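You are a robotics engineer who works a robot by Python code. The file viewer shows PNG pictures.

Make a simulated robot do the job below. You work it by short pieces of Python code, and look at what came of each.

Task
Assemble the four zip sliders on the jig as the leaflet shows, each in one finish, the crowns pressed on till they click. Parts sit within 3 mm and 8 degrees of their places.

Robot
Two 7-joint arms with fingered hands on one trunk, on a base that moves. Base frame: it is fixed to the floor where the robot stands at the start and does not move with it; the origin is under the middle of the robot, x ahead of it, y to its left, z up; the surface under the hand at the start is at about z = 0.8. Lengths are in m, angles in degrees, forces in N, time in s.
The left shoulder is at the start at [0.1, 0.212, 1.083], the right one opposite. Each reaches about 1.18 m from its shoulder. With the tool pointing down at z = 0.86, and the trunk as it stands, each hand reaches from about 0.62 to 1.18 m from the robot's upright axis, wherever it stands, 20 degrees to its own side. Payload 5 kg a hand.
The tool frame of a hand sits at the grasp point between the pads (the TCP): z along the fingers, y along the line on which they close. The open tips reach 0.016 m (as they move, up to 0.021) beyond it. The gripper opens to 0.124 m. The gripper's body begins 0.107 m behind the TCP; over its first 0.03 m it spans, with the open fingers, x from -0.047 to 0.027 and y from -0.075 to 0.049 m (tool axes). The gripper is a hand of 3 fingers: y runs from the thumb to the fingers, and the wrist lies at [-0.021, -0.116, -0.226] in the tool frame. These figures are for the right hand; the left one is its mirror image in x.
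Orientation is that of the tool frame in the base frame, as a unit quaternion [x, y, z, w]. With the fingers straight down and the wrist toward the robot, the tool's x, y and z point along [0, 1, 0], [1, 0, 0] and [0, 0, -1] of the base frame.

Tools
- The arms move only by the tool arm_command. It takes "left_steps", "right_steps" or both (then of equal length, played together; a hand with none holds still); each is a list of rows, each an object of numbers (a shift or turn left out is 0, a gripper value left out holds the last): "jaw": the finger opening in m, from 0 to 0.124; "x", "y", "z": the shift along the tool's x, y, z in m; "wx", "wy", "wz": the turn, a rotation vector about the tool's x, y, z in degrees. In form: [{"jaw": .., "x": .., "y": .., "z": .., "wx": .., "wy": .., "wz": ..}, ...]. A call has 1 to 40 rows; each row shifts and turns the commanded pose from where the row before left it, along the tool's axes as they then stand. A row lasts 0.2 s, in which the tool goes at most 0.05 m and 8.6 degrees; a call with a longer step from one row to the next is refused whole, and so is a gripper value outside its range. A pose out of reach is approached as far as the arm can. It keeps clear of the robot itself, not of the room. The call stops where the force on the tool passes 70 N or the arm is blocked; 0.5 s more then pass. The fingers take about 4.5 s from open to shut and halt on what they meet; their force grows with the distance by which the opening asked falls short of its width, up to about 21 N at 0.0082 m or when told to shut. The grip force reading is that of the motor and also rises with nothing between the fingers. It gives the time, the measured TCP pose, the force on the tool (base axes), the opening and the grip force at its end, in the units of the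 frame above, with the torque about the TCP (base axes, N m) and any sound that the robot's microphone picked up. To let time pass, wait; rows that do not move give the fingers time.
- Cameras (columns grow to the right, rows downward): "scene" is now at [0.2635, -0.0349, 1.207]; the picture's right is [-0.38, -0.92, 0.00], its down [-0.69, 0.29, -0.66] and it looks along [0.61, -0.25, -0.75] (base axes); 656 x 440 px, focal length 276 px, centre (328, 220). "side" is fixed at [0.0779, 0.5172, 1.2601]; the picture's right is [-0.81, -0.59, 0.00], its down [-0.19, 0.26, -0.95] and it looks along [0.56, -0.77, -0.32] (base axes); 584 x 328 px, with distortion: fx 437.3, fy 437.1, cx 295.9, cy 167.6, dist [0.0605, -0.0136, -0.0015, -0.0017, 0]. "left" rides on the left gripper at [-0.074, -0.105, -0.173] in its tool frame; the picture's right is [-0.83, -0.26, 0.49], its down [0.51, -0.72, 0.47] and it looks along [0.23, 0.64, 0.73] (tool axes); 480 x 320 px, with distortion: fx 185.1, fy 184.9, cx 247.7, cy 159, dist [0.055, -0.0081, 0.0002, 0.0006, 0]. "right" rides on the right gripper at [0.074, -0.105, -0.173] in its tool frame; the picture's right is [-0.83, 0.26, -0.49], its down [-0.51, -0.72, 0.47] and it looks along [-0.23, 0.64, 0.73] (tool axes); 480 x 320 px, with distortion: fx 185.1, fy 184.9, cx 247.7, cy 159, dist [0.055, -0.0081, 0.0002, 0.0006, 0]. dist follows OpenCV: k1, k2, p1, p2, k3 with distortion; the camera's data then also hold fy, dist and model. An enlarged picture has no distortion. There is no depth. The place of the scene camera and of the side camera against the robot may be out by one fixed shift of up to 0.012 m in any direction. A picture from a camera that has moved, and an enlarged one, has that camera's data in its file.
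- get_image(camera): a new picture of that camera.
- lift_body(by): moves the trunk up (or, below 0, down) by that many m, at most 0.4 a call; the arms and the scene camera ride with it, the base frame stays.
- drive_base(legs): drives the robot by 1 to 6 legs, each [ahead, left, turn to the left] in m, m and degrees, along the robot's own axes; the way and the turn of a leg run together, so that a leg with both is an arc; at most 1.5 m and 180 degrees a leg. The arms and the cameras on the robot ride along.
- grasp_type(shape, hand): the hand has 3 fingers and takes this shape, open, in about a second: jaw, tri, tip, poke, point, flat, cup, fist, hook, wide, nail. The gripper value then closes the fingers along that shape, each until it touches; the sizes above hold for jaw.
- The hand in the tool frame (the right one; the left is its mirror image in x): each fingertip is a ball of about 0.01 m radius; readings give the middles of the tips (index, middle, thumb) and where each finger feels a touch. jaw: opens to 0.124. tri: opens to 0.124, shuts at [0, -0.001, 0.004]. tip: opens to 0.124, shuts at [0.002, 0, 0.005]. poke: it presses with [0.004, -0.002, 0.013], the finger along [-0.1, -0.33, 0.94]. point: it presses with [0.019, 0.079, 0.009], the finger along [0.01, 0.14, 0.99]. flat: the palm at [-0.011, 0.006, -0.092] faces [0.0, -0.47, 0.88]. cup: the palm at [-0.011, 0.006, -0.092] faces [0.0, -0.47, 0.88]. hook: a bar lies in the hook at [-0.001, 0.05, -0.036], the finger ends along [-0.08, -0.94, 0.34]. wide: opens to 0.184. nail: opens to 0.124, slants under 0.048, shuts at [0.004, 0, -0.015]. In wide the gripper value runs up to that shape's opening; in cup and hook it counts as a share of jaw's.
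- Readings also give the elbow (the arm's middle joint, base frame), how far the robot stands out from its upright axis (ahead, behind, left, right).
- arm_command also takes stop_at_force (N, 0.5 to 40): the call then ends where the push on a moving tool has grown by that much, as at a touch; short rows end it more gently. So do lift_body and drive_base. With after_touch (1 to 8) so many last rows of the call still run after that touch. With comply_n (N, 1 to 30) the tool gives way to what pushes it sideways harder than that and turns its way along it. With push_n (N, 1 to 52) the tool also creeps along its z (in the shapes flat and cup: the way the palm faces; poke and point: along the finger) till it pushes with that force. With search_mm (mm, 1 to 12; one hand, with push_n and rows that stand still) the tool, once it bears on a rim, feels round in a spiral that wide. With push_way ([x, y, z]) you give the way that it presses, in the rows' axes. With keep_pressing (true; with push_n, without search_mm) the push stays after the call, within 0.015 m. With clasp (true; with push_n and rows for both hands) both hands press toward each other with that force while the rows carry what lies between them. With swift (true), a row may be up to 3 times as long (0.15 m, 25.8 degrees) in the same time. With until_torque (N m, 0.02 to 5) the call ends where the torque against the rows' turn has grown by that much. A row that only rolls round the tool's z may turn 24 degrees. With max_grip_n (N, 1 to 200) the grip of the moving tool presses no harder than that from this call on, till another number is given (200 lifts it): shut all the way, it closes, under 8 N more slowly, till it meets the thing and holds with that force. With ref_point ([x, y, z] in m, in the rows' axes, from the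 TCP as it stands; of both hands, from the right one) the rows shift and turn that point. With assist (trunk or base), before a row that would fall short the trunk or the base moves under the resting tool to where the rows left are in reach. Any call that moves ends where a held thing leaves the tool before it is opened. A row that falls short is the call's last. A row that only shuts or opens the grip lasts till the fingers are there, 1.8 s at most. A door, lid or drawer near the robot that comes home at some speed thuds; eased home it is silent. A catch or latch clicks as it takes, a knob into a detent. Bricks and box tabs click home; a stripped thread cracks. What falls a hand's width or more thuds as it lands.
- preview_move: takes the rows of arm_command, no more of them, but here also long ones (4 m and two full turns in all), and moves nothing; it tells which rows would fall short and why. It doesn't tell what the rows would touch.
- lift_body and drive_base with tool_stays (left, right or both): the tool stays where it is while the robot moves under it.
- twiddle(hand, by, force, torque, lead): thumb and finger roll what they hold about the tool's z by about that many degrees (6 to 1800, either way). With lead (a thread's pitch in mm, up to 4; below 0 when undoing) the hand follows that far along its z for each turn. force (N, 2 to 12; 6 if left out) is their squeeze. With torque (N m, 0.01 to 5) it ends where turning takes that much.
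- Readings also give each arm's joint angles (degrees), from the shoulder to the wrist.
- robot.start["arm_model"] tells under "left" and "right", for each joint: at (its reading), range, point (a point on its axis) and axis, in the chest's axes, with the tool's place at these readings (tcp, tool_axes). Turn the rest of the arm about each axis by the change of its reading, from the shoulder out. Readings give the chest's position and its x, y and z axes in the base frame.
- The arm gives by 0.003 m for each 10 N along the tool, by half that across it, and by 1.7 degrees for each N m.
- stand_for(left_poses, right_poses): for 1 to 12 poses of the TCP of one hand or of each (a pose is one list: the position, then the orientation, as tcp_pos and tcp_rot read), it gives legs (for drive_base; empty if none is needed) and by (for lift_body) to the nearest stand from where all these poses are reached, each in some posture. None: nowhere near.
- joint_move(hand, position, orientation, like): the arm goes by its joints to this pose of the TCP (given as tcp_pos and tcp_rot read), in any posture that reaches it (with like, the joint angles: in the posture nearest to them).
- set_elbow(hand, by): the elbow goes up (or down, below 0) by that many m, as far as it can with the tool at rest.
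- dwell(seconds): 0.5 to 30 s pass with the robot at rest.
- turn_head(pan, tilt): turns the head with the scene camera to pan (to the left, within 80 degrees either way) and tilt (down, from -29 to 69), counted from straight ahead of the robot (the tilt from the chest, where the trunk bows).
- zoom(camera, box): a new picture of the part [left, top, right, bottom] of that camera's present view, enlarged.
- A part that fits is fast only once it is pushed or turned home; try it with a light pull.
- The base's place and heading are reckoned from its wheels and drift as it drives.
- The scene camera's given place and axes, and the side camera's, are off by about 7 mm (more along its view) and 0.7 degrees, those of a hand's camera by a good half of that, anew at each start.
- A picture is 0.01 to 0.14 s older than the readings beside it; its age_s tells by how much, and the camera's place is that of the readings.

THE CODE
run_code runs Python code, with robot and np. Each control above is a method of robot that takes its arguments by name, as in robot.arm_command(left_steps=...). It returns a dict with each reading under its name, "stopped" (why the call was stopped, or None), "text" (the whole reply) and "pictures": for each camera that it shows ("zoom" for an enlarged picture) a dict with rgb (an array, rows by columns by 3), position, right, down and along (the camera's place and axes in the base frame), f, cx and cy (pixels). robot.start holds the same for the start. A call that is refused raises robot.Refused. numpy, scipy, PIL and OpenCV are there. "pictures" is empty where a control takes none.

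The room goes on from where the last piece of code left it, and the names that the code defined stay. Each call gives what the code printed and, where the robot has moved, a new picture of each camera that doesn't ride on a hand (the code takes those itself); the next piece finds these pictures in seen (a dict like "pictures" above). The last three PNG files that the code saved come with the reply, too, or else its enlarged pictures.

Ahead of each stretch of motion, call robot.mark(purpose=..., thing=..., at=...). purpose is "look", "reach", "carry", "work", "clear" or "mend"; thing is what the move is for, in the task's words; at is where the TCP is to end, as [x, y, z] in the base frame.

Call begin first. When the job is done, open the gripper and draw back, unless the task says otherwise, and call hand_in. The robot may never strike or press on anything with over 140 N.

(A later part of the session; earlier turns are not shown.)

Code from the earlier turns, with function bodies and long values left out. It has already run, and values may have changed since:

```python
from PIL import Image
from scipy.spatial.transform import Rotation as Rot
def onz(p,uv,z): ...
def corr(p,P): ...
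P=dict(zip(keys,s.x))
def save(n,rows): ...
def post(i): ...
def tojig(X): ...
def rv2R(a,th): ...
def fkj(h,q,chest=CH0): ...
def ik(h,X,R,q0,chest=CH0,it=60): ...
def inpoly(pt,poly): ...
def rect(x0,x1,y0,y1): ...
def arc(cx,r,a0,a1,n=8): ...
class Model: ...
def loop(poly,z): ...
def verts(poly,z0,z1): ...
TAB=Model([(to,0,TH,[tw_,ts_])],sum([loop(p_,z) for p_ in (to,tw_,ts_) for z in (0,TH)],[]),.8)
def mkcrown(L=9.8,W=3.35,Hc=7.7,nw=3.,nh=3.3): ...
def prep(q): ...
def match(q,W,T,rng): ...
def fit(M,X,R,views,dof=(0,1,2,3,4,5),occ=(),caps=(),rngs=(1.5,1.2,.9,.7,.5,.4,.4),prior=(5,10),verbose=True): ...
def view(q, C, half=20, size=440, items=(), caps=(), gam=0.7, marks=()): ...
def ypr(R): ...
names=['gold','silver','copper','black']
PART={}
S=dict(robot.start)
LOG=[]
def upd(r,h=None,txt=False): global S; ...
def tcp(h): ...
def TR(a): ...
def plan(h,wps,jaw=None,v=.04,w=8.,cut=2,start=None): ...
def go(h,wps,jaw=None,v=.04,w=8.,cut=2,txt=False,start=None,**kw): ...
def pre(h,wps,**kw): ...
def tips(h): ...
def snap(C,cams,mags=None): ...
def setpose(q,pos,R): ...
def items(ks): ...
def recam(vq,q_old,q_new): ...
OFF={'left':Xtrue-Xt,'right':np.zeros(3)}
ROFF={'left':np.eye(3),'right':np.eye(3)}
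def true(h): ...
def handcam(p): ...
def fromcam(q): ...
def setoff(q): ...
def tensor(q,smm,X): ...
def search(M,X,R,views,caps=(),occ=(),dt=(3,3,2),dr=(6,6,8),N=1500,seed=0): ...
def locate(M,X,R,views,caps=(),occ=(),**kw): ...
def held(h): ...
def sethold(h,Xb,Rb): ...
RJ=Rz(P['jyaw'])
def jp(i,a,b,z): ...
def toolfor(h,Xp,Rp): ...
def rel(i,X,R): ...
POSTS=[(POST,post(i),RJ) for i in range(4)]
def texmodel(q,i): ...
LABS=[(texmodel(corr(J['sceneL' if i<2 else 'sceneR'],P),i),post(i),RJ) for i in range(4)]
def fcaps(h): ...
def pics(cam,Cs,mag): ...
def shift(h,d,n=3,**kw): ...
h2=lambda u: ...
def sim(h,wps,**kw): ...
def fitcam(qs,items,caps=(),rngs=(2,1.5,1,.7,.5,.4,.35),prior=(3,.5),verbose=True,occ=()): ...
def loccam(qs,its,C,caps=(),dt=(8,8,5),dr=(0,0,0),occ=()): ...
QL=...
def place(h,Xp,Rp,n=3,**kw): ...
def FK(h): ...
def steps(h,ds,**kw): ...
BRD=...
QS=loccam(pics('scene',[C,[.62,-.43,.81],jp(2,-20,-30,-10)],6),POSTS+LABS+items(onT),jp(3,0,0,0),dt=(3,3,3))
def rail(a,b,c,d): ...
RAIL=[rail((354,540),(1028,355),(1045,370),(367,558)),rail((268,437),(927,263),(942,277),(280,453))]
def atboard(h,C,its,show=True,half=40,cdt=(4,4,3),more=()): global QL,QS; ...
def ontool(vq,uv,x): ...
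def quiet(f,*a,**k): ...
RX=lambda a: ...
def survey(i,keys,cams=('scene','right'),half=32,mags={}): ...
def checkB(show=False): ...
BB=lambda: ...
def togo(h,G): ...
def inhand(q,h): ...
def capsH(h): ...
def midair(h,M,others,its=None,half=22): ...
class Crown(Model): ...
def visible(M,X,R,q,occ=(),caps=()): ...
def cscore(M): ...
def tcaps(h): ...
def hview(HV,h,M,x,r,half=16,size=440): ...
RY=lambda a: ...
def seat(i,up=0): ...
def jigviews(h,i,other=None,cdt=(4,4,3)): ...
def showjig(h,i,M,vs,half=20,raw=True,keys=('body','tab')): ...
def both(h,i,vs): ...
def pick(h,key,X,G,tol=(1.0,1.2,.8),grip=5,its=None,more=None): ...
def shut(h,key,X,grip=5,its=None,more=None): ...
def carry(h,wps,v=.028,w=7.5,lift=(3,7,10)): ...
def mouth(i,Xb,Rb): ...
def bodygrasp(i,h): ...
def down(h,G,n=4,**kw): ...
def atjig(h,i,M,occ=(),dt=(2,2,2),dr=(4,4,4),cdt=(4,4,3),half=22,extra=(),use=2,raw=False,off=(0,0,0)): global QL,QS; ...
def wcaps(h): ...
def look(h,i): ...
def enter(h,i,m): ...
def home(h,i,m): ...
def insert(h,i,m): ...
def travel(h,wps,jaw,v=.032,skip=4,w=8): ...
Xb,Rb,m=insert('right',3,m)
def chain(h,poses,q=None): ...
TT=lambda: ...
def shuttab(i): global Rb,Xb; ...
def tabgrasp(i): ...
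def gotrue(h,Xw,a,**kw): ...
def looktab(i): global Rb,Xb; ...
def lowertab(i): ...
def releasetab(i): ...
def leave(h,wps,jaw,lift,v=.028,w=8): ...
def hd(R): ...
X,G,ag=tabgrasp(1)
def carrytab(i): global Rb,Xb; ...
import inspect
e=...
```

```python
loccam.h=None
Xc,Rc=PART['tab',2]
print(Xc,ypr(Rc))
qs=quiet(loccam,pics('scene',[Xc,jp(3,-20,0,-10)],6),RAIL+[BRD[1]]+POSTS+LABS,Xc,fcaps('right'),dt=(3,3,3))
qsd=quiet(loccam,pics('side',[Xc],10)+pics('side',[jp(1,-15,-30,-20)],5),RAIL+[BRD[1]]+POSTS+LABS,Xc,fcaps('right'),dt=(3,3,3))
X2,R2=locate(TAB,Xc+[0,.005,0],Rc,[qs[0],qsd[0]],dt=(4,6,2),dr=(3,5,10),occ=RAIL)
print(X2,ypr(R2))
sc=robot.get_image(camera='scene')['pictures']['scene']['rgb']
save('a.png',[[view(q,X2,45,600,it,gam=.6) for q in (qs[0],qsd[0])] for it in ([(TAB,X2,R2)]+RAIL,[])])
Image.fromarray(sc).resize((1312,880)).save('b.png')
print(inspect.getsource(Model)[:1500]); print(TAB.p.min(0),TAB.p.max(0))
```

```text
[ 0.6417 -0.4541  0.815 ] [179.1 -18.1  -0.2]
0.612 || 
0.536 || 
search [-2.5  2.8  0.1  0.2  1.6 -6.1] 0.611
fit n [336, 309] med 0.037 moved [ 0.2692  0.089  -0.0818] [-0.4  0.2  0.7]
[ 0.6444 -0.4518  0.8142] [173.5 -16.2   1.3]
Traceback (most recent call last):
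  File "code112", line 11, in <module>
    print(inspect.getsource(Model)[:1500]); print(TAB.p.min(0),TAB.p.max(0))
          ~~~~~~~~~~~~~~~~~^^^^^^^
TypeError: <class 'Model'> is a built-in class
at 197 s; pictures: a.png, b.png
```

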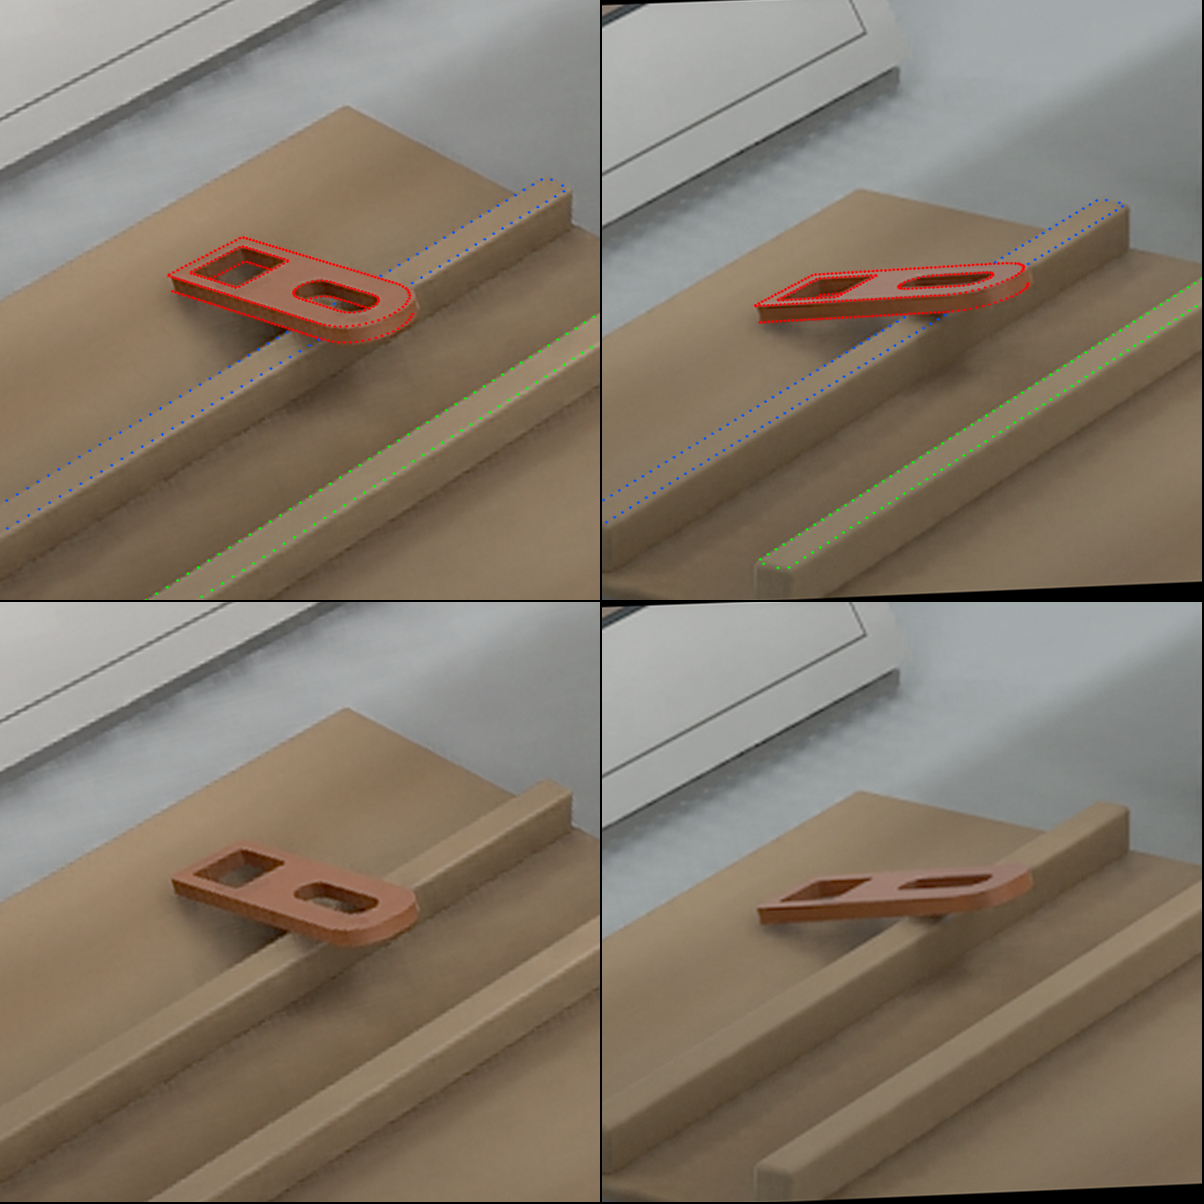

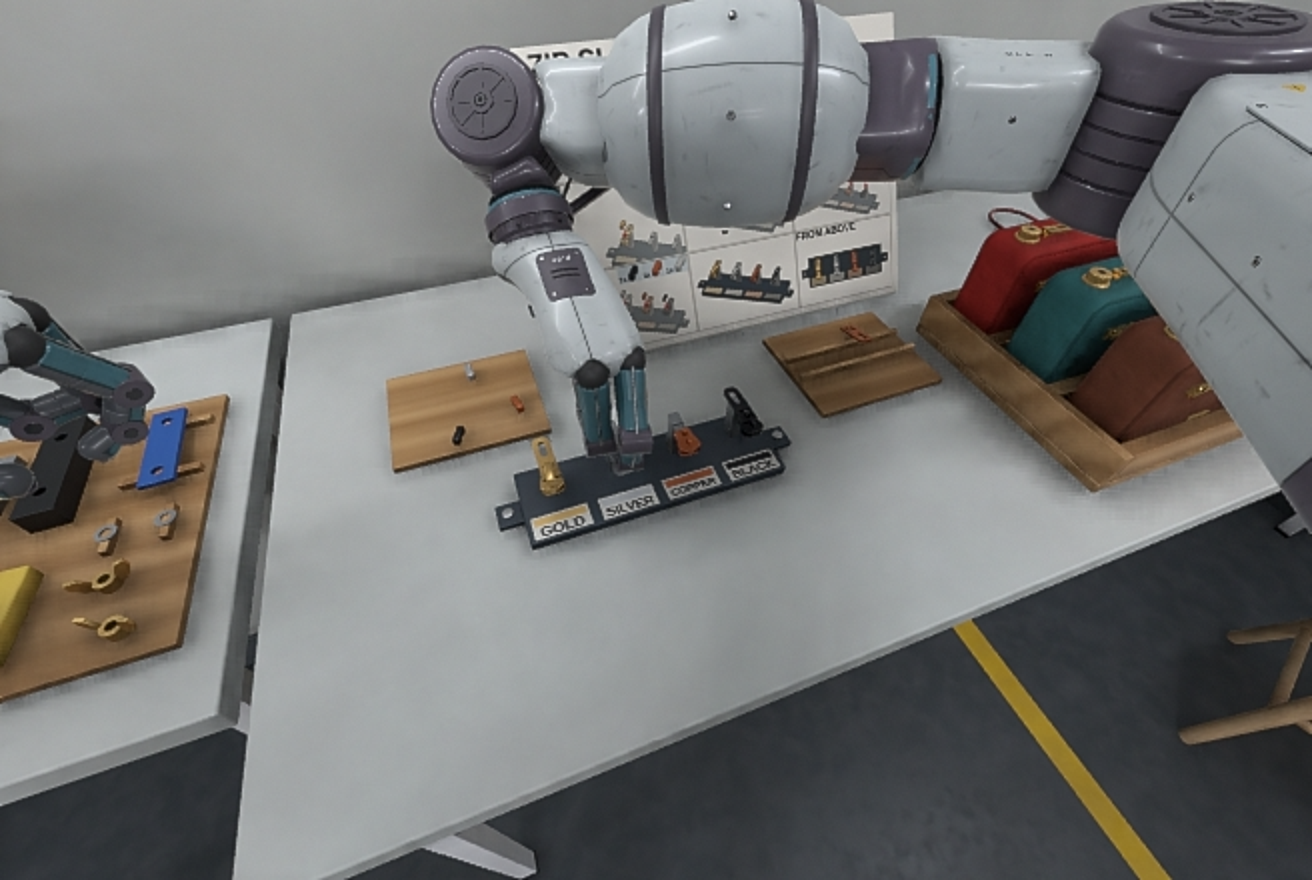

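```python
import linecache
PART['tab',2]=(X2,R2)
print(TAB.p.min(0),TAB.p.max(0))
ks=sorted([k for k in linecache.cache if k.startswith('code')],key=lambda s:int(s[4:]))
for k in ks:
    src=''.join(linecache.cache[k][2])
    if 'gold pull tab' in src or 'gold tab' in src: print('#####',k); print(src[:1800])
```

```text
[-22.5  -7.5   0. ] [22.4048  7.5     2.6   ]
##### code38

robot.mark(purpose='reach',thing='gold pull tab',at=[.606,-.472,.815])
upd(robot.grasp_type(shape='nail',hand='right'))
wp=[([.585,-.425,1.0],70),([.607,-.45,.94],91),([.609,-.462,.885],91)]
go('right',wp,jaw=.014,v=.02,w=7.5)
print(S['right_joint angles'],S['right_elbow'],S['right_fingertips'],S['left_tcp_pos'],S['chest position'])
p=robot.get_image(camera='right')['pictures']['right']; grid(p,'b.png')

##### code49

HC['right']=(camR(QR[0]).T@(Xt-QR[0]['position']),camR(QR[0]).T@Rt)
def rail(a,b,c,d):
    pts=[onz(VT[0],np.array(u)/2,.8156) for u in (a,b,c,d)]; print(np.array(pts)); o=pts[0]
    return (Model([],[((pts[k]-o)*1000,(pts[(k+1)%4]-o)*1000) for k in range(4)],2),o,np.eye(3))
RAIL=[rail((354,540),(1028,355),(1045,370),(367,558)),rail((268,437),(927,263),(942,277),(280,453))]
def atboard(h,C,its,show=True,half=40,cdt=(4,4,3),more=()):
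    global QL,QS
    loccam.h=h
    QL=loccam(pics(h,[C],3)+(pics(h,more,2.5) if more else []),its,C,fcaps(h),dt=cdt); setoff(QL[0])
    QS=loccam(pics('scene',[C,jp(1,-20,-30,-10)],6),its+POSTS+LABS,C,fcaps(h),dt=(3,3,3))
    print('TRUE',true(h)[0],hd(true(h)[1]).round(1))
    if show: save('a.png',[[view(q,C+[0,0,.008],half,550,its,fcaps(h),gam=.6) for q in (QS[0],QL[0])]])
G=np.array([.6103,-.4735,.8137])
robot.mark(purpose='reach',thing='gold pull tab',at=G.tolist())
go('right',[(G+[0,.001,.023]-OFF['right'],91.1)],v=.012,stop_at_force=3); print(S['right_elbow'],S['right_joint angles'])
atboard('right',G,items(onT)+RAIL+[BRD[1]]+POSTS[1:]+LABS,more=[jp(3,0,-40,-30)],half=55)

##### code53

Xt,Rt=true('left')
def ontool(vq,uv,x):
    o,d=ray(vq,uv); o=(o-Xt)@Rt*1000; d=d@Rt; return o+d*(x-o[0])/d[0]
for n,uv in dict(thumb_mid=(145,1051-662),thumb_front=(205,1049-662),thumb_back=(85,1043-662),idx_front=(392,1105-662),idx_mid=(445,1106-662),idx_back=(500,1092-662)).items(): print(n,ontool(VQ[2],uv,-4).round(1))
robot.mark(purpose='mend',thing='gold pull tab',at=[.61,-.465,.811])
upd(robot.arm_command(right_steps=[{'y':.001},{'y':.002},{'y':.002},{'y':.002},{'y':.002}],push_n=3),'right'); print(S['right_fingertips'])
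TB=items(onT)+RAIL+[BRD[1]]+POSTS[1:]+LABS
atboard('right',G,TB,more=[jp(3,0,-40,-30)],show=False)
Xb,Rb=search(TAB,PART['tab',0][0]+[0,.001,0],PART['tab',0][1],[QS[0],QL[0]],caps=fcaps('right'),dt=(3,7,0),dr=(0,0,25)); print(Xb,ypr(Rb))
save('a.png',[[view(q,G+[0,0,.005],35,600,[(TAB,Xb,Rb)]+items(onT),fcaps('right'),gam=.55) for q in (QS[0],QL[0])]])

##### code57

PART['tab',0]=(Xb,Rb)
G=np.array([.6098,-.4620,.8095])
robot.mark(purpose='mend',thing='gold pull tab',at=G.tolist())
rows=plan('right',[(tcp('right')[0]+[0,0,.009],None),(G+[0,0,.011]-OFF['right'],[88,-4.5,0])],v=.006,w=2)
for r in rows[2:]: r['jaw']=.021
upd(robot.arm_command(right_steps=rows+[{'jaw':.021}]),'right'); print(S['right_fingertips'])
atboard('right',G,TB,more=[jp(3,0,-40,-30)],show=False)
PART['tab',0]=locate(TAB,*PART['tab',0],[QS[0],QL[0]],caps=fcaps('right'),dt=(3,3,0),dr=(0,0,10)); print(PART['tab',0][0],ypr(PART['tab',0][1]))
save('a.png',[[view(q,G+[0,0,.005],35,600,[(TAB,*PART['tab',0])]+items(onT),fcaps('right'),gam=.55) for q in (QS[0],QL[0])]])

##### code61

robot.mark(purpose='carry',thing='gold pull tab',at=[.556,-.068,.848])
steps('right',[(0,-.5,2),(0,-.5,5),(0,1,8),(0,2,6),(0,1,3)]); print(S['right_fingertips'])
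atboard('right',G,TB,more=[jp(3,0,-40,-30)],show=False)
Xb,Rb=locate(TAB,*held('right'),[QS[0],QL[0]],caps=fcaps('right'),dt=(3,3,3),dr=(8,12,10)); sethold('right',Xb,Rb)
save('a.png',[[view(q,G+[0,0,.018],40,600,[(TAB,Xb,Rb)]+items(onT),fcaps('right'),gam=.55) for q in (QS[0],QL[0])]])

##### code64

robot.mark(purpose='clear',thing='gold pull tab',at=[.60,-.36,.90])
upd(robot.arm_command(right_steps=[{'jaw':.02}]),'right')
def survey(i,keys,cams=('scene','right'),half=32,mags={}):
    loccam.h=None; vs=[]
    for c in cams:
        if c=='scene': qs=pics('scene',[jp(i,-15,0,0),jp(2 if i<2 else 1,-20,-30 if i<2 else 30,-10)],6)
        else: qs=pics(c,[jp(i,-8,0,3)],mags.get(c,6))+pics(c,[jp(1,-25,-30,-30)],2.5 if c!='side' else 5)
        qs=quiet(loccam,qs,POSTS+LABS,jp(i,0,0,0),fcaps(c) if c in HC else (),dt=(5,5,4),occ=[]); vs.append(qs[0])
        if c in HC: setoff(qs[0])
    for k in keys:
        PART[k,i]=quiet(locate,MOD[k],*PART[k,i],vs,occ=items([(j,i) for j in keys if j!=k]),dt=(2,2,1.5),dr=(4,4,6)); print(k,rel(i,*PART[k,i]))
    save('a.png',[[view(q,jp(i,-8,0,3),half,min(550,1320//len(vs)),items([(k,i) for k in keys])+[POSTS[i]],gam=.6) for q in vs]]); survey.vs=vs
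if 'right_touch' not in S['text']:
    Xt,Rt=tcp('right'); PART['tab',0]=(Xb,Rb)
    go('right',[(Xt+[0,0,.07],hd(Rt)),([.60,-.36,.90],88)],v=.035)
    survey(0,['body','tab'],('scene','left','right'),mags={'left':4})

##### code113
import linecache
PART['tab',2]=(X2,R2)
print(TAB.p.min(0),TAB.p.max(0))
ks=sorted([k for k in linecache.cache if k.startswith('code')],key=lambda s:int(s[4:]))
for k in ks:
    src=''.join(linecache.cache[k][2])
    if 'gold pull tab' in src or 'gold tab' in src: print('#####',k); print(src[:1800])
at 197 s; pictures: none, as the robot has not moved
```

```python
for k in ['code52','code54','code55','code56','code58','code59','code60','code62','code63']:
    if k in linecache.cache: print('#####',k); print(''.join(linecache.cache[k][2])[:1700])
for s in LOG:
    p=s['right_tcp_pos']
    if s['t']<100 and p[2]<.86 and s['right_finger_gap']<.03: print(s['t'],p,hd(Rot.from_quat(s['right_tcp_rot']).as_matrix()).round(1),s['right_finger_gap'],s['right_ft_force'],s['right_fingertips'])
print(S['right_fingertips'],S['right_joint angles'],S['chest position'])
```

```text
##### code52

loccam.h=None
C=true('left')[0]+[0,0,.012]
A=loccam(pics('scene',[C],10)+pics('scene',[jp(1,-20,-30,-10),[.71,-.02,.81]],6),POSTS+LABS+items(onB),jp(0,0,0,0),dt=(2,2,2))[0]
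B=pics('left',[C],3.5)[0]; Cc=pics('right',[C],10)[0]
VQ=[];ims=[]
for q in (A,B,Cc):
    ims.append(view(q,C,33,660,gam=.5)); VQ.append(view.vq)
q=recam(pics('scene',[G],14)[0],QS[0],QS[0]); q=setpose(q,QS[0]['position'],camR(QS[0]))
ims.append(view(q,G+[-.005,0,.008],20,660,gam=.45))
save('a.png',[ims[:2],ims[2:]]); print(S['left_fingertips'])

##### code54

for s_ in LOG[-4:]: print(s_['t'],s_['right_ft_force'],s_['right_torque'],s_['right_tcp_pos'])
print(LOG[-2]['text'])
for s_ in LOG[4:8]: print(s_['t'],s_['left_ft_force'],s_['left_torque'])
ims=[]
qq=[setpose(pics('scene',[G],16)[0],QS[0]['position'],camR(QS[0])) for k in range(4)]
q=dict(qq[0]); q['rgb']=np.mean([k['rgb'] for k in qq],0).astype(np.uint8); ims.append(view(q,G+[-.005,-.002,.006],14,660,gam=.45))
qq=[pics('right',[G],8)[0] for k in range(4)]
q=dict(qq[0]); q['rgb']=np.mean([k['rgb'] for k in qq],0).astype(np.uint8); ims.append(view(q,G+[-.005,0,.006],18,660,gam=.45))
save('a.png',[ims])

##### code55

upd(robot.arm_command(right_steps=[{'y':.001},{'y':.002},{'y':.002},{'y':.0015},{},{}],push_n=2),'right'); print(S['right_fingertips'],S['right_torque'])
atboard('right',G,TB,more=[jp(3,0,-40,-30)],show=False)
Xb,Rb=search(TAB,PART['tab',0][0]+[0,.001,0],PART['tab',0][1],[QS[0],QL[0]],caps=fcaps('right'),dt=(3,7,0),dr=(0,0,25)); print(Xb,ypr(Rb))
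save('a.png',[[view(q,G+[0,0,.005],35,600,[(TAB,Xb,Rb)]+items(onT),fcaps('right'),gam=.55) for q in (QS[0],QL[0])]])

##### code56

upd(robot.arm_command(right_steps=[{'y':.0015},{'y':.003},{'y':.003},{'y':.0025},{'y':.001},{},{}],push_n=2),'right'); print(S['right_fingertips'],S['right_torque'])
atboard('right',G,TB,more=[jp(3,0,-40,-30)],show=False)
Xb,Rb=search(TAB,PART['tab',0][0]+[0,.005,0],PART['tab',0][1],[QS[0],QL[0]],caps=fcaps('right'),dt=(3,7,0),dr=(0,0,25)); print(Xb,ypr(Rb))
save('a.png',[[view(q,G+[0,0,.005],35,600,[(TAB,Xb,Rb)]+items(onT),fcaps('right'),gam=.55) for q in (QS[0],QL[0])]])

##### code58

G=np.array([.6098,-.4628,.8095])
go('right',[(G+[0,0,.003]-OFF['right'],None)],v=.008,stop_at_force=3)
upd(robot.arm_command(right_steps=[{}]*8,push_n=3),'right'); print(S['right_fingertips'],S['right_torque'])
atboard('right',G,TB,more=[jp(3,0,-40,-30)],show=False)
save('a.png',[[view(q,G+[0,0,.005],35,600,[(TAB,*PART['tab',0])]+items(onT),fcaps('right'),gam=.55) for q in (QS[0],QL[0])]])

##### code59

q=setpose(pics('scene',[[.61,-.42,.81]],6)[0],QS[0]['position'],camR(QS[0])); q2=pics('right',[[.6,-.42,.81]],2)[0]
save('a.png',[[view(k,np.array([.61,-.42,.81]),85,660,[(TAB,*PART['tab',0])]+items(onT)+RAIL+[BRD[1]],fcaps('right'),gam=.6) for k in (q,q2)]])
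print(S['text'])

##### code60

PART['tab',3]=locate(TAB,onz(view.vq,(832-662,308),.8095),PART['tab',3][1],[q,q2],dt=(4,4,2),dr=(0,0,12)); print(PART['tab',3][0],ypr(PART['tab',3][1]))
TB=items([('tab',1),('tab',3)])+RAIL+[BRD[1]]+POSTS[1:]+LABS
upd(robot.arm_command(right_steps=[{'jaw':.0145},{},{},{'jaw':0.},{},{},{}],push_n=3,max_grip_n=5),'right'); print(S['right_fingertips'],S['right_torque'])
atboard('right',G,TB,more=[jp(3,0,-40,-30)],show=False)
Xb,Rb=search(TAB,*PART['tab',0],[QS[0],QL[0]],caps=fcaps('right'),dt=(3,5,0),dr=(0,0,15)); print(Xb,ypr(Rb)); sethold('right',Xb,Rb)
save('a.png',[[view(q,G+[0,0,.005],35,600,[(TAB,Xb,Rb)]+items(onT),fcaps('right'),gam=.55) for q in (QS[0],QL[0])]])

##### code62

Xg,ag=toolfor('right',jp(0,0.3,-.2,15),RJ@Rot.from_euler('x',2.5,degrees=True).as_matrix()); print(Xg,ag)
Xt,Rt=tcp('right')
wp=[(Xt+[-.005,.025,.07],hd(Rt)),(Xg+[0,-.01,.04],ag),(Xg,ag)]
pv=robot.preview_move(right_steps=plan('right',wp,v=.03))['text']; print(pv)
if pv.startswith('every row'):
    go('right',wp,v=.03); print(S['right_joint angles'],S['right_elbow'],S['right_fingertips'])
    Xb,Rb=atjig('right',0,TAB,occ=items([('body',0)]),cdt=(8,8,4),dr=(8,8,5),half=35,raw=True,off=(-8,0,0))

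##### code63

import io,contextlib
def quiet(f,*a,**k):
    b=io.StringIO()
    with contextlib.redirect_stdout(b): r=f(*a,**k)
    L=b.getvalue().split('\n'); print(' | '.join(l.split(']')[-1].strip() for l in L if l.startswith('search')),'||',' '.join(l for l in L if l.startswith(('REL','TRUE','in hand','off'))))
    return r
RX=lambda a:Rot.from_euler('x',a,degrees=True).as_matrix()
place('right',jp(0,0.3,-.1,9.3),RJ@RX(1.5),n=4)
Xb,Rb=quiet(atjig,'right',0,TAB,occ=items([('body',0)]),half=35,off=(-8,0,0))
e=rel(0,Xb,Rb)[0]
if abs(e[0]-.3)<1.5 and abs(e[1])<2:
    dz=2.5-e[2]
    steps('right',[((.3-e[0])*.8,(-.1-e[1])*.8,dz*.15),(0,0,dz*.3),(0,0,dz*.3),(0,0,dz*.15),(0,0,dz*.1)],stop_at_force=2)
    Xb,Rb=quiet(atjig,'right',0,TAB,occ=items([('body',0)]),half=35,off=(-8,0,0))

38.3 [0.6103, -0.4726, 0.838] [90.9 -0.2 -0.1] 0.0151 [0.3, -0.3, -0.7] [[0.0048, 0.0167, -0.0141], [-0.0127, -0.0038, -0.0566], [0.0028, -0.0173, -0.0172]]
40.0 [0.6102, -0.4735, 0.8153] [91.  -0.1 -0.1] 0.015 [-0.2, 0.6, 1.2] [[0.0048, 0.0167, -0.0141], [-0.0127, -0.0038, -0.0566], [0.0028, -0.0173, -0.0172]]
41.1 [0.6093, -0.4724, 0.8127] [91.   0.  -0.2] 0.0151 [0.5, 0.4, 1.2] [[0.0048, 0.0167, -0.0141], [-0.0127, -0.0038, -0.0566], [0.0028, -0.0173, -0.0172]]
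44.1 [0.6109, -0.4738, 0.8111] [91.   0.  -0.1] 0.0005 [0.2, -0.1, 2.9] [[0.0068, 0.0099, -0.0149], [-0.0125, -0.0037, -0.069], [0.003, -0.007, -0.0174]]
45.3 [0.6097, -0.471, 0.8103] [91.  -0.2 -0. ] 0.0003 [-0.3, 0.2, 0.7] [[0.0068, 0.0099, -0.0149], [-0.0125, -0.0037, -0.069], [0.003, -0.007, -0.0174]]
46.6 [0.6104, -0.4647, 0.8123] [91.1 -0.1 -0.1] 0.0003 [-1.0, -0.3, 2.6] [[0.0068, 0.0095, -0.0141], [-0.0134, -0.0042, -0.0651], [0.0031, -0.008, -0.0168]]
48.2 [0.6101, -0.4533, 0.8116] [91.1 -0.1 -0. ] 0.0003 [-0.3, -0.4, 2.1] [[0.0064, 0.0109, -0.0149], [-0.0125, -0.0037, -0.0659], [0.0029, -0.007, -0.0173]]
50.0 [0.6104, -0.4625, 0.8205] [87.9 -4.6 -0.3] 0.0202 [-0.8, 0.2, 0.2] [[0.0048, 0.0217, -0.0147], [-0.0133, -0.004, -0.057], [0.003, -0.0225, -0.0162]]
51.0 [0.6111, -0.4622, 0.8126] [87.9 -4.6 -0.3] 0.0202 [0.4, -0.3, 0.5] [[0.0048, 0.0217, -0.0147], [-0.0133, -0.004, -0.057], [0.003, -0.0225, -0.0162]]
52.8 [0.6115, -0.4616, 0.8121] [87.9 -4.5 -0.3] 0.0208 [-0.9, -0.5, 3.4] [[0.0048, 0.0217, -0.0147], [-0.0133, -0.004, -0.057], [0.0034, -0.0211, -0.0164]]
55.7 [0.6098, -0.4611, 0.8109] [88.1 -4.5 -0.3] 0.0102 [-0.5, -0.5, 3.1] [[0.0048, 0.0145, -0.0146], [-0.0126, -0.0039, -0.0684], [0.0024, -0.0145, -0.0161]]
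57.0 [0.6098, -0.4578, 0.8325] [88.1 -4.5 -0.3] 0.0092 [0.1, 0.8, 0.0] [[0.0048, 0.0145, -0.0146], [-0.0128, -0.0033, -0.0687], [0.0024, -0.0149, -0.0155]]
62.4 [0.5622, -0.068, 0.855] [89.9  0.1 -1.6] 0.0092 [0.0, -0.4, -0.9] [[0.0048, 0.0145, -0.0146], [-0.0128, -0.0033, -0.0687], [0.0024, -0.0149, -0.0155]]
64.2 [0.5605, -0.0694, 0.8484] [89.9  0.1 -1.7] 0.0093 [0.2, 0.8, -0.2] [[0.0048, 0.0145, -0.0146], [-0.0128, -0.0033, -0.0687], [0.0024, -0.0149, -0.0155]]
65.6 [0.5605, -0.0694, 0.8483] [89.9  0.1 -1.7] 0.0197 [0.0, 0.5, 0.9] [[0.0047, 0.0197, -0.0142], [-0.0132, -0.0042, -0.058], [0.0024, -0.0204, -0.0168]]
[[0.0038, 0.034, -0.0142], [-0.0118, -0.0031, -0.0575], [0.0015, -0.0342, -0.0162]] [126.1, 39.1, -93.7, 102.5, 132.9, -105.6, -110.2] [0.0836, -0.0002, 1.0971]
at 197 s; pictures: none, as the robot has not moved
```

```python
C=true('left')[0]+[0,0,.012]
ims=[view(pics(c,[C],m)[0],C,36,660,gam=.5) for c,m in (('scene',8),('side',10),('left',3.2))]
C=true('right')[0]+[0,0,.008]
ims.append(view(pics('side',[C],9)[0],C,45,660,gam=.5))
save('a.png',[ims[:2],ims[2:]])
print(post(0),post(2)); 
for m,o,_ in RAIL: print(o, (o+m.p/1000)[[0,len(m.p)//4,len(m.p)//2-3,len(m.p)//2,-4]])
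ch=(np.array(S['chest position']),np.array(S['chest axes']).T)
Xt=tcp('right')[0]
for p in (-16,-12,-8):
    chain('right',[(Xt+[0,0,.08],[178,-10,0]),([.58,-.3,.96],[60,-4,0]),([.6,-.42,.93],[-60,-4,0]),([.632,-.452,.81],[-94,-4,p])])
print([ (j['range']) for j in robot.start['arm_model']['right']['joints']] if 'joints' in robot.start['arm_model']['right'] else robot.start['arm_model']['right'])
```

```text
[ 0.5684 -0.0705  0.8507] [ 0.5639 -0.1904  0.8507]
[ 0.6111 -0.3548  0.8156] [[ 0.6111 -0.3558  0.8156]
 [ 0.6092 -0.4305  0.8156]
 [ 0.6075 -0.4991  0.8156]
 [ 0.6027 -0.4991  0.8156]
 [ 0.6062 -0.3574  0.8156]]
[ 0.6411 -0.3554  0.8156] [[ 0.6411 -0.3564  0.8156]
 [ 0.6392 -0.431   0.8156]
 [ 0.6374 -0.4996  0.8156]
 [ 0.6328 -0.4994  0.8156]
 [ 0.6363 -0.3581  0.8156]]
[ 0.568 -0.124  0.931] [178, -10, 0] 0.0 12 [ 141.   38. -104.  103.  143. -103. -113.] [ 0.4857 -0.4807  1.1797]
[ 0.58 -0.3   0.96] [60, -4, 0] 0.0 19 [136.  84. -88. 125. 112. -61. -21.] [ 0.1822 -0.6843  1.1011]
[ 0.6  -0.42  0.93] [-60, -4, 0] 0.0 5 [ 139.   76.  -95.  133.   59. -110.  109.] [ 0.2467 -0.6676  1.1158]
[ 0.632 -0.452  0.81 ] [-94, -4, -16] 0.0 1 [ 144.   59. -120.  108.   78. -114.  135.] [ 0.3653 -0.606   1.1513]
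[ 0.568 -0.124  0.931] [178, -10, 0] 0.0 12 [ 141.   38. -104.  103.  143. -103. -113.] [ 0.4857 -0.4807  1.1797]
[ 0.58 -0.3   0.96] [60, -4, 0] 0.0 19 [136.  84. -88. 125. 112. -61. -21.] [ 0.1822 -0.6843  1.1011]
[ 0.6  -0.42  0.93] [-60, -4, 0] 0.0 5 [ 139.   76.  -95.  133.   59. -110.  109.] [ 0.2467 -0.6676  1.1158]
[ 0.632 -0.452  0.81 ] [-94, -4, -12] 0.0 2 [ 144.   61. -119.  111.   76. -113.  137.] [ 0.355  -0.6134  1.1471]
[ 0.568 -0.124  0.931] [178, -10, 0] 0.0 12 [ 141.   38. -104.  103.  143. -103. -113.] [ 0.4857 -0.4807  1.1797]
[ 0.58 -0.3   0.96] [60, -4, 0] 0.0 19 [136.  84. -88. 125. 112. -61. -21.] [ 0.1822 -0.6843  1.1011]
[ 0.6  -0.42  0.93] [-60, -4, 0] 0.0 5 [ 139.   76.  -95.  133.   59. -110.  109.] [ 0.2467 -0.6676  1.1158]
[ 0.632 -0.452  0.81 ] [-94, -4, -8] 0.0 3 [ 143.   62. -118.  113.   73. -112.  139.] [ 0.3447 -0.6205  1.1422]
{'at': [62.92, 115.48, -7.45, 128.47, 99.78, -60.42, 36.6], 'range': [[-66.0, 170.0], [-23.0, 147.0], [-147.0, 147.0], [2.0, 144.0], [-164.0, 164.0], [-115.0, 115.0], [-172.0, 172.0]], 'point': [[0.02, -0.128, 0.0], [0.02, -0.2117, 0.0], [-0.035, -0.3413, 0.0281], [-0.1433, -0.6456, 0.1235], [-0.0465, -0.599, 0.2221], [0.1557, -0.4435, 0.3805], [0.2084, -0.4435, 0.3648]], 'axis': [[0.0, -1.0, 0.0], [-0.4552, 0.0, -0.8904], [-0.383, -0.9027, 0.1959], [-0.7379, 0.4266, 0.523], [0.6733, 0.5179, 0.5276], [0.1705, -0.8032, 0.5708], [0.9581, -0.0003, -0.2866]], 'slides': [False, False, False, False, False, False, False], 'tcp': [0.3826, -0.4222, 0.2675], 'tool_axes': [[0.0004, 1.0, 0.0005], [0.8055, -0.0006, 0.5927], [0.5927, 0.0001, -0.8055]]}
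at 197 s; pictures: a.png
```

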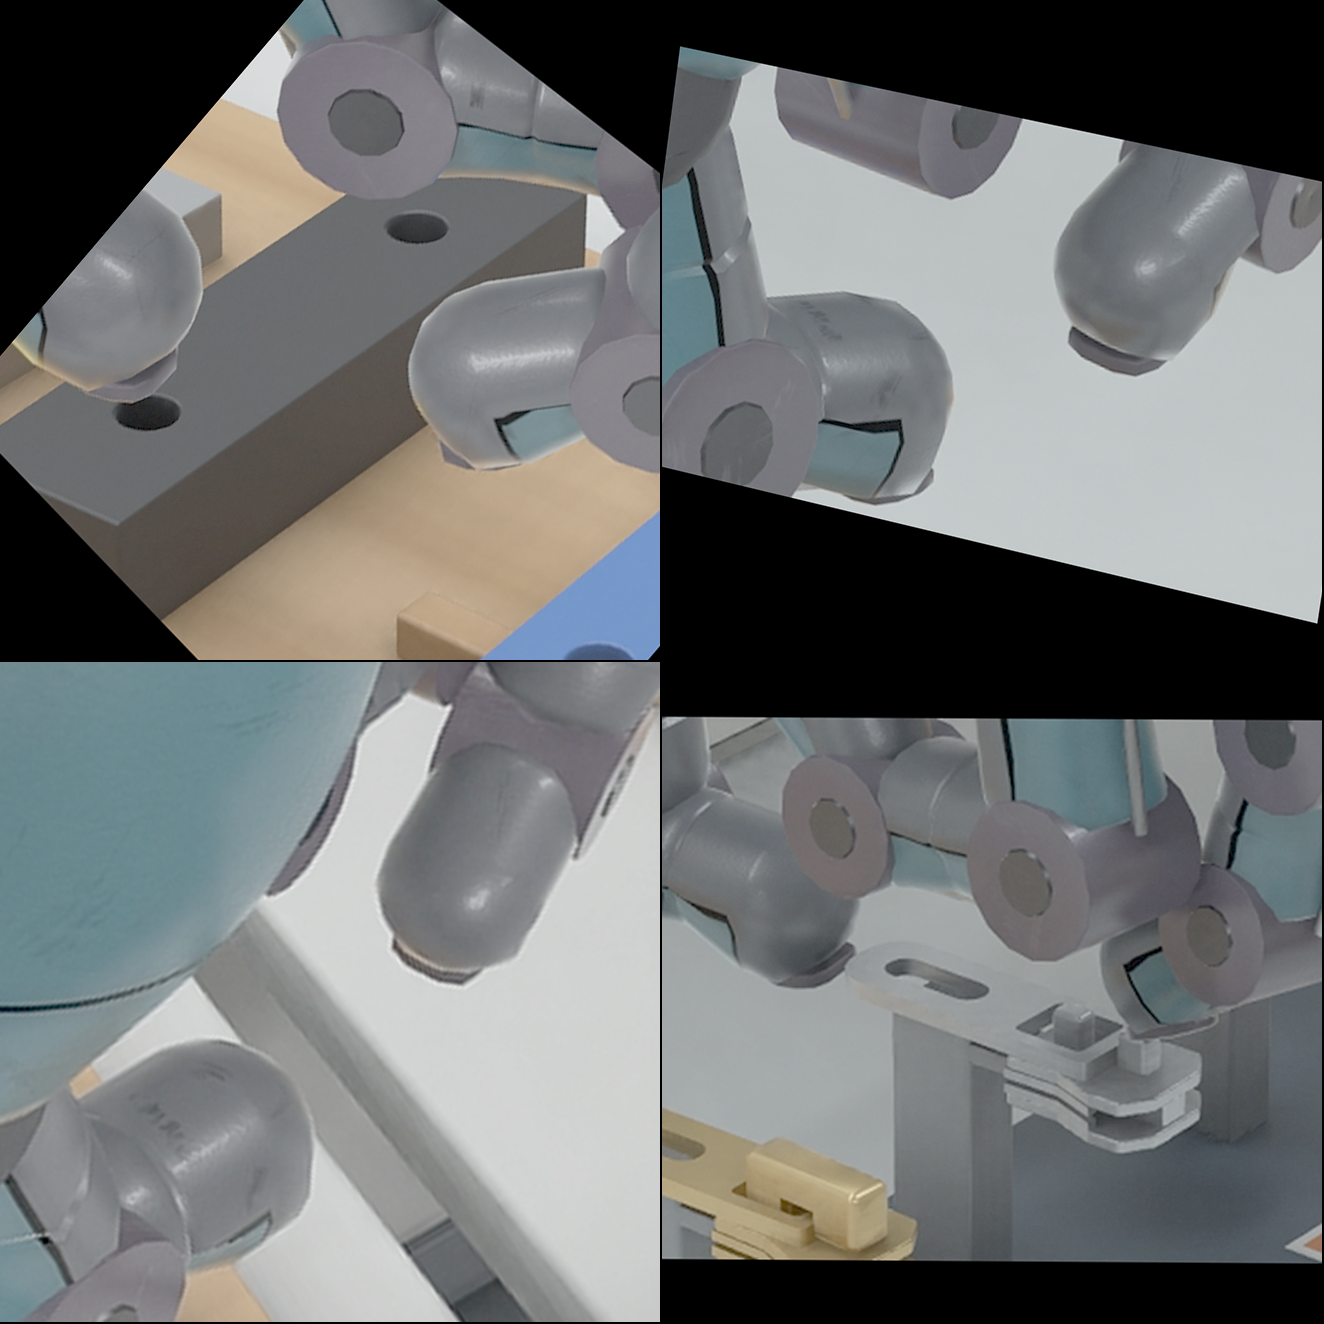

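```python
p0=robot.get_image(camera='scene')['pictures']['scene']; p0['cam']='scene'; p0=corr(p0,P)
for n,uv,z in (('leaf L',(648,346),.80),('leaf R',(893,309),.80),('box top far',(931,297),.85),('box top near',(1106,460),.85),('box bot far',(916,330),.80),('box bot near',(1092,490),.80)): print(n,onz(p0,np.array(uv)/2,z))
X,R=PART['tab',2]
ag=[-94,-4.3,-14]
Pn=X+R@np.array([.008,0,0])
G=Pn-TR(ag)@np.array([.004,-.0015,-.006]); print(Pn,G)
Xt,Rt=tcp('right'); H=G-TR(ag)[:,2]*.028+[0,.003,0]
wps=[(Xt+[.005,0,.065],[163,-9,0]),([.57,-.27,.95],[45,-5,0]),(H+[-.005,.008,.045],[-84,-4.3,-10]),(H,ag)]
L=np.array([(1,0,1.5),(1,0,5),(0,0,9)])@RJ.T/1000; rows=[dict(zip('xyz',map(float,Rt.T@k))) for k in L]+plan('right',wps,v=.028,w=8.4,start=(Xt+L.sum(0),Rt),jaw=.021)
print(len(rows),max(np.linalg.norm([r.get(k,0) for k in ('wx','wy','wz')]) for r in rows)); print(plan.Q[:6].round(3))
print(robot.preview_move(right_steps=rows[:40])['text'])
```

```text
leaf L [ 0.733  -0.2291  0.8   ]
leaf R [ 0.6841 -0.54    0.8   ]
box top far [ 0.6355 -0.5341  0.85  ]
box top near [ 0.3902 -0.5095  0.85  ]
box bot far [ 0.6391 -0.5385  0.8   ]
box bot near [ 0.3869 -0.5306  0.8   ]
[ 0.6367 -0.4509  0.8165] [ 0.6313 -0.4524  0.8117]
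39 8.28338810332173
[[  0.57   -0.124   0.875 175.817 -10.279  -0.023]
 [  0.571  -0.125   0.891 170.371  -9.775  -0.014]
 [  0.572  -0.131   0.904 162.184  -9.247  -0.007]
 [  0.572  -0.138   0.912 153.99   -8.852  -0.004]
 [  0.572  -0.147   0.917 145.793  -8.512  -0.003]
 [  0.572  -0.157   0.921 137.596  -8.194  -0.001]]
every row is in reach
right fingertips at the last pose, as now bent (base frame): [[0.642, -0.482, 0.854], [0.641, -0.44, 0.897], [0.646, -0.414, 0.851]]
at 197 s; pictures: scene, side
```

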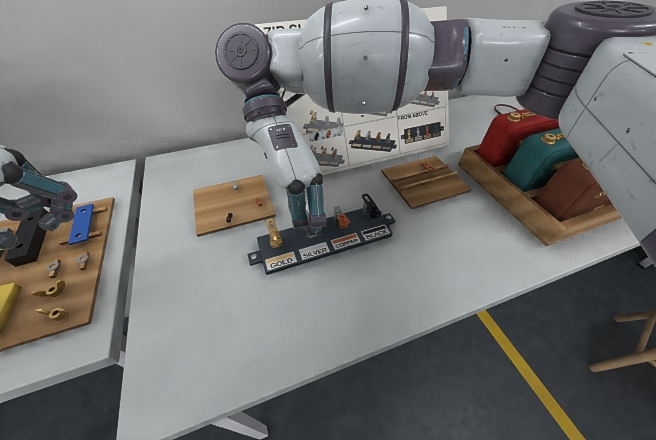

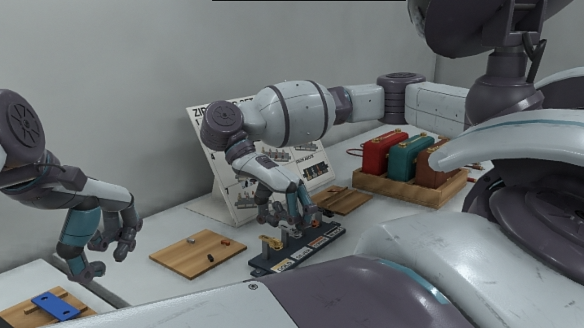

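```python
last=None
for s in LOG:
    p=np.array(s['right_tcp_pos'])
    if last is None or np.linalg.norm(p-last[0])>.02 or np.linalg.norm(np.array(s['right_elbow'])-last[1])>.02:
        print(s['t'],p,hd(Rot.from_quat(s['right_tcp_rot']).as_matrix()).round(),s['right_elbow'],s['right_joint angles']); last=(p,np.array(s['right_elbow']))
pv=robot.preview_move(right_steps=rows+[dict(zip('xyz',map(float,TR(ag).T@(G-H))))]); print({k:v for k,v in pv.items() if k!='pictures'})
```

```text
0.9 [ 0.5506 -0.4222  1.083 ] [-0.  0. -0.] [0.0424, -0.6471, 1.2762] [62.9, 115.5, -7.5, 128.5, 99.8, -60.4, 36.6]
21.8 [ 0.6092 -0.4612  0.8852] [91. -0. -0.] [0.2221, -0.662, 0.9598] [70.6, 70.5, -16.6, 100.2, 112.7, -97.9, -65.6]
26.5 [ 0.6088 -0.4611  0.8849] [91. -0. -0.] [0.1987, -0.6791, 1.143] [170.2, 79.1, -136.5, 100.2, 133.4, -76.3, -79.4]
38.3 [ 0.6103 -0.4726  0.838 ] [91. -0. -0.] [0.2018, -0.6769, 1.1125] [153.9, 80.9, -123.3, 98.9, 130.2, -75.1, -81.7]
40.0 [ 0.6102 -0.4735  0.8153] [91. -0. -0.] [0.2049, -0.679, 1.1002] [148.0, 81.3, -118.7, 98.8, 129.2, -74.2, -82.4]
48.2 [ 0.6101 -0.4533  0.8116] [91. -0. -0.] [0.2061, -0.6791, 1.1011] [146.6, 80.7, -117.8, 100.8, 128.6, -72.3, -80.6]
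57.0 [ 0.6098 -0.4578  0.8325] [88. -4. -0.] [0.1926, -0.6797, 1.0953] [145.5, 82.6, -114.7, 99.7, 132.4, -72.9, -80.3]
61.1 [ 0.5606 -0.0663  0.861 ] [91. -2.  1.] [0.3954, -0.5788, 1.1622] [145.4, 54.2, -111.5, 125.2, 116.8, -44.4, -32.3]
68.6 [ 0.599  -0.3571  0.9002] [88. -0. -0.] [0.2212, -0.6746, 1.1143] [148.8, 79.0, -109.0, 111.2, 126.6, -71.4, -61.4]
118.7 [ 0.7454 -0.0662  0.834 ] [-58.  -3.  -0.] [0.5401, -0.374, 1.1882] [141.0, 23.7, -111.7, 105.8, 72.5, -101.5, 138.1]
120.4 [ 0.747  -0.0658  0.8066] [-58.  -3.  -0.] [0.5457, -0.3711, 1.1697] [138.7, 23.4, -112.5, 105.4, 70.4, -100.6, 139.1]
128.2 [ 0.5202 -0.1229  0.8445] [83. -3. -0.] [0.314, -0.6397, 1.1228] [138.5, 67.0, -107.1, 133.8, 104.6, -44.6, -24.2]
134.6 [ 0.545  -0.124   0.8445] [82. -3.  5.] [0.3335, -0.6312, 1.12] [136.6, 64.6, -105.9, 127.6, 112.7, -46.8, -29.0]
139.3 [0.6985 0.0419 0.8217] [110.  -3.   0.] [0.5202, -0.441, 1.0886] [127.0, 32.7, -96.8, 94.1, 124.4, -59.4, -59.7]
147.1 [ 0.5166 -0.2436  0.8446] [84. -3. -0.] [0.2033, -0.6787, 1.0904] [132.3, 81.6, -100.1, 130.2, 115.3, -54.7, -44.8]
148.4 [ 0.5204 -0.2445  0.8438] [85.  5.  2.] [0.2465, -0.6703, 1.1082] [137.3, 76.5, -103.7, 129.3, 110.6, -60.7, -38.0]
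153.8 [ 0.5419 -0.2454  0.8444] [85.  5.  2.] [0.2562, -0.6615, 1.1073] [136.5, 74.8, -102.8, 126.4, 111.4, -61.1, -39.2]
158.6 [ 0.5805 -0.3918  0.8241] [89. -1. -0.] [0.1886, -0.6829, 1.0936] [133.7, 83.1, -103.5, 110.5, 124.7, -68.1, -70.8]
169.4 [ 0.5791 -0.3904  0.8021] [91. -1.  0.] [0.1987, -0.6824, 1.0903] [130.4, 82.1, -102.4, 109.5, 124.5, -67.7, -73.1]
172.1 [ 0.5809 -0.3915  0.8253] [91. -1.  0.] [0.195, -0.6781, 1.0909] [131.3, 82.5, -100.4, 109.9, 124.9, -69.9, -71.5]
176.0 [ 0.5571 -0.2464  0.8615] [179. -10.  -1.] [0.4237, -0.565, 1.1021] [129.7, 51.5, -97.7, 105.6, 131.2, -110.7, -119.9]
184.1 [ 0.6703 -0.3859  0.8211] [91. -1.  0.] [0.2832, -0.6557, 1.0938] [129.7, 71.8, -100.0, 96.6, 127.1, -70.7, -75.2]
193.4 [ 0.5679 -0.1287  0.8637] [179. -11.   0.] [0.4925, -0.4849, 1.0885] [127.2, 39.3, -93.6, 102.4, 134.1, -106.4, -110.0]
{'stopped': None, 'text': 'every row is in reach\nright fingertips at the last pose, as now bent (base frame): [[0.636, -0.486, 0.826], [0.634, -0.445, 0.87], [0.64, -0.419, 0.824]]', 'every row is in reach': '', 'right fingertips at the last pose, as now bent (base frame)': [[0.636, -0.486, 0.826], [0.634, -0.445, 0.87], [0.64, -0.419, 0.824]]}
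at 197 s; pictures: scene, side
```

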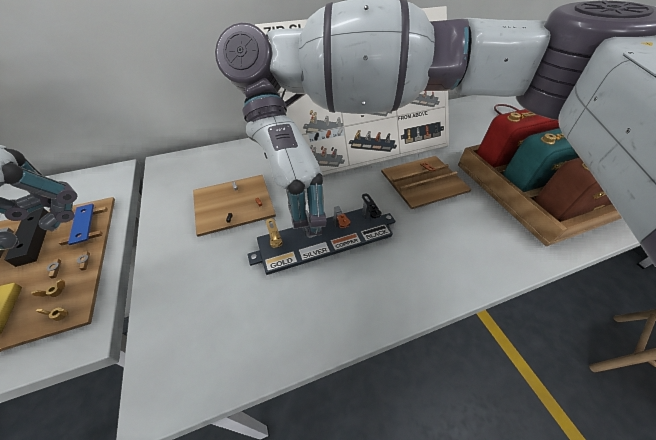

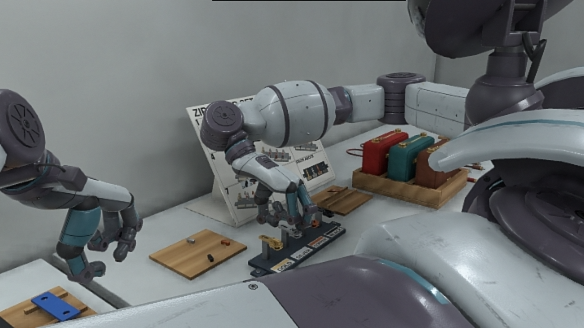

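```python
for r in rows[:5]: r.pop('jaw',None)
robot.mark(purpose='reach',thing='copper pull tab',at=G.tolist())
upd(robot.arm_command(right_steps=rows),'right'); print(S['right_joint angles'],S['right_elbow'],S['right_fingertips'],S['chest position'])
OFF['right']=np.array([0,-.004,0]); ROFF['right']=np.eye(3)
survey(1,['tab','body'],('scene','side','left'),mags={'side':8,'left':8})
import shutil; shutil.copy('a.png','b.png')
quiet(atboard,'right',X,TT()+items([('tab',2)]),more=[jp(3,0,-40,-30)],half=60,cdt=(7,7,5))
print(togo('right',G))
```

```text
t 205.1 stop None | right [ 0.637  -0.4498  0.8392] [-93.88  -4.17 -13.9 ] F [0.2, -0.8, 0.0] gap 0.0217 grip 0.2
    right joints allow a turn about the tool's z of: [40.0, -290.0]
[146.9, 59.3, -119.8, 109.4, 78.8, -115.2, 134.6] [0.3595, -0.6062, 1.1603] [[0.0051, 0.0211, -0.0141], [-0.0127, -0.0037, -0.0568], [0.0031, -0.0216, -0.0172]] [0.0834, 0.0004, 1.0924]
0.623 || 
0.606 || 
0.427 || 
off left [-0.477  -5.0164  1.2872] [ 0.02 -0.47 -0.02]
0.628 || 
tab (array([ 0.15, -0.11,  2.54]), array([0.2, 0. , 0.2]))
0.567 || 
body (array([-20.43,   0.05,  -5.08]), array([ 1.3, -1. , -0.3]))
0.484 | 0.619 || off right [-0.8325 -5.2669 -1.9958] [0.17 0.35 0.15] TRUE [ 0.6362 -0.4551  0.8372] [-93.7  -4.  -14.3]
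to go (level tool axes) [-5.06 -2.33 25.46]
[-5.0587 -2.3331 25.4569]
at 205 s; pictures: scene, side, b.png, a.png
```

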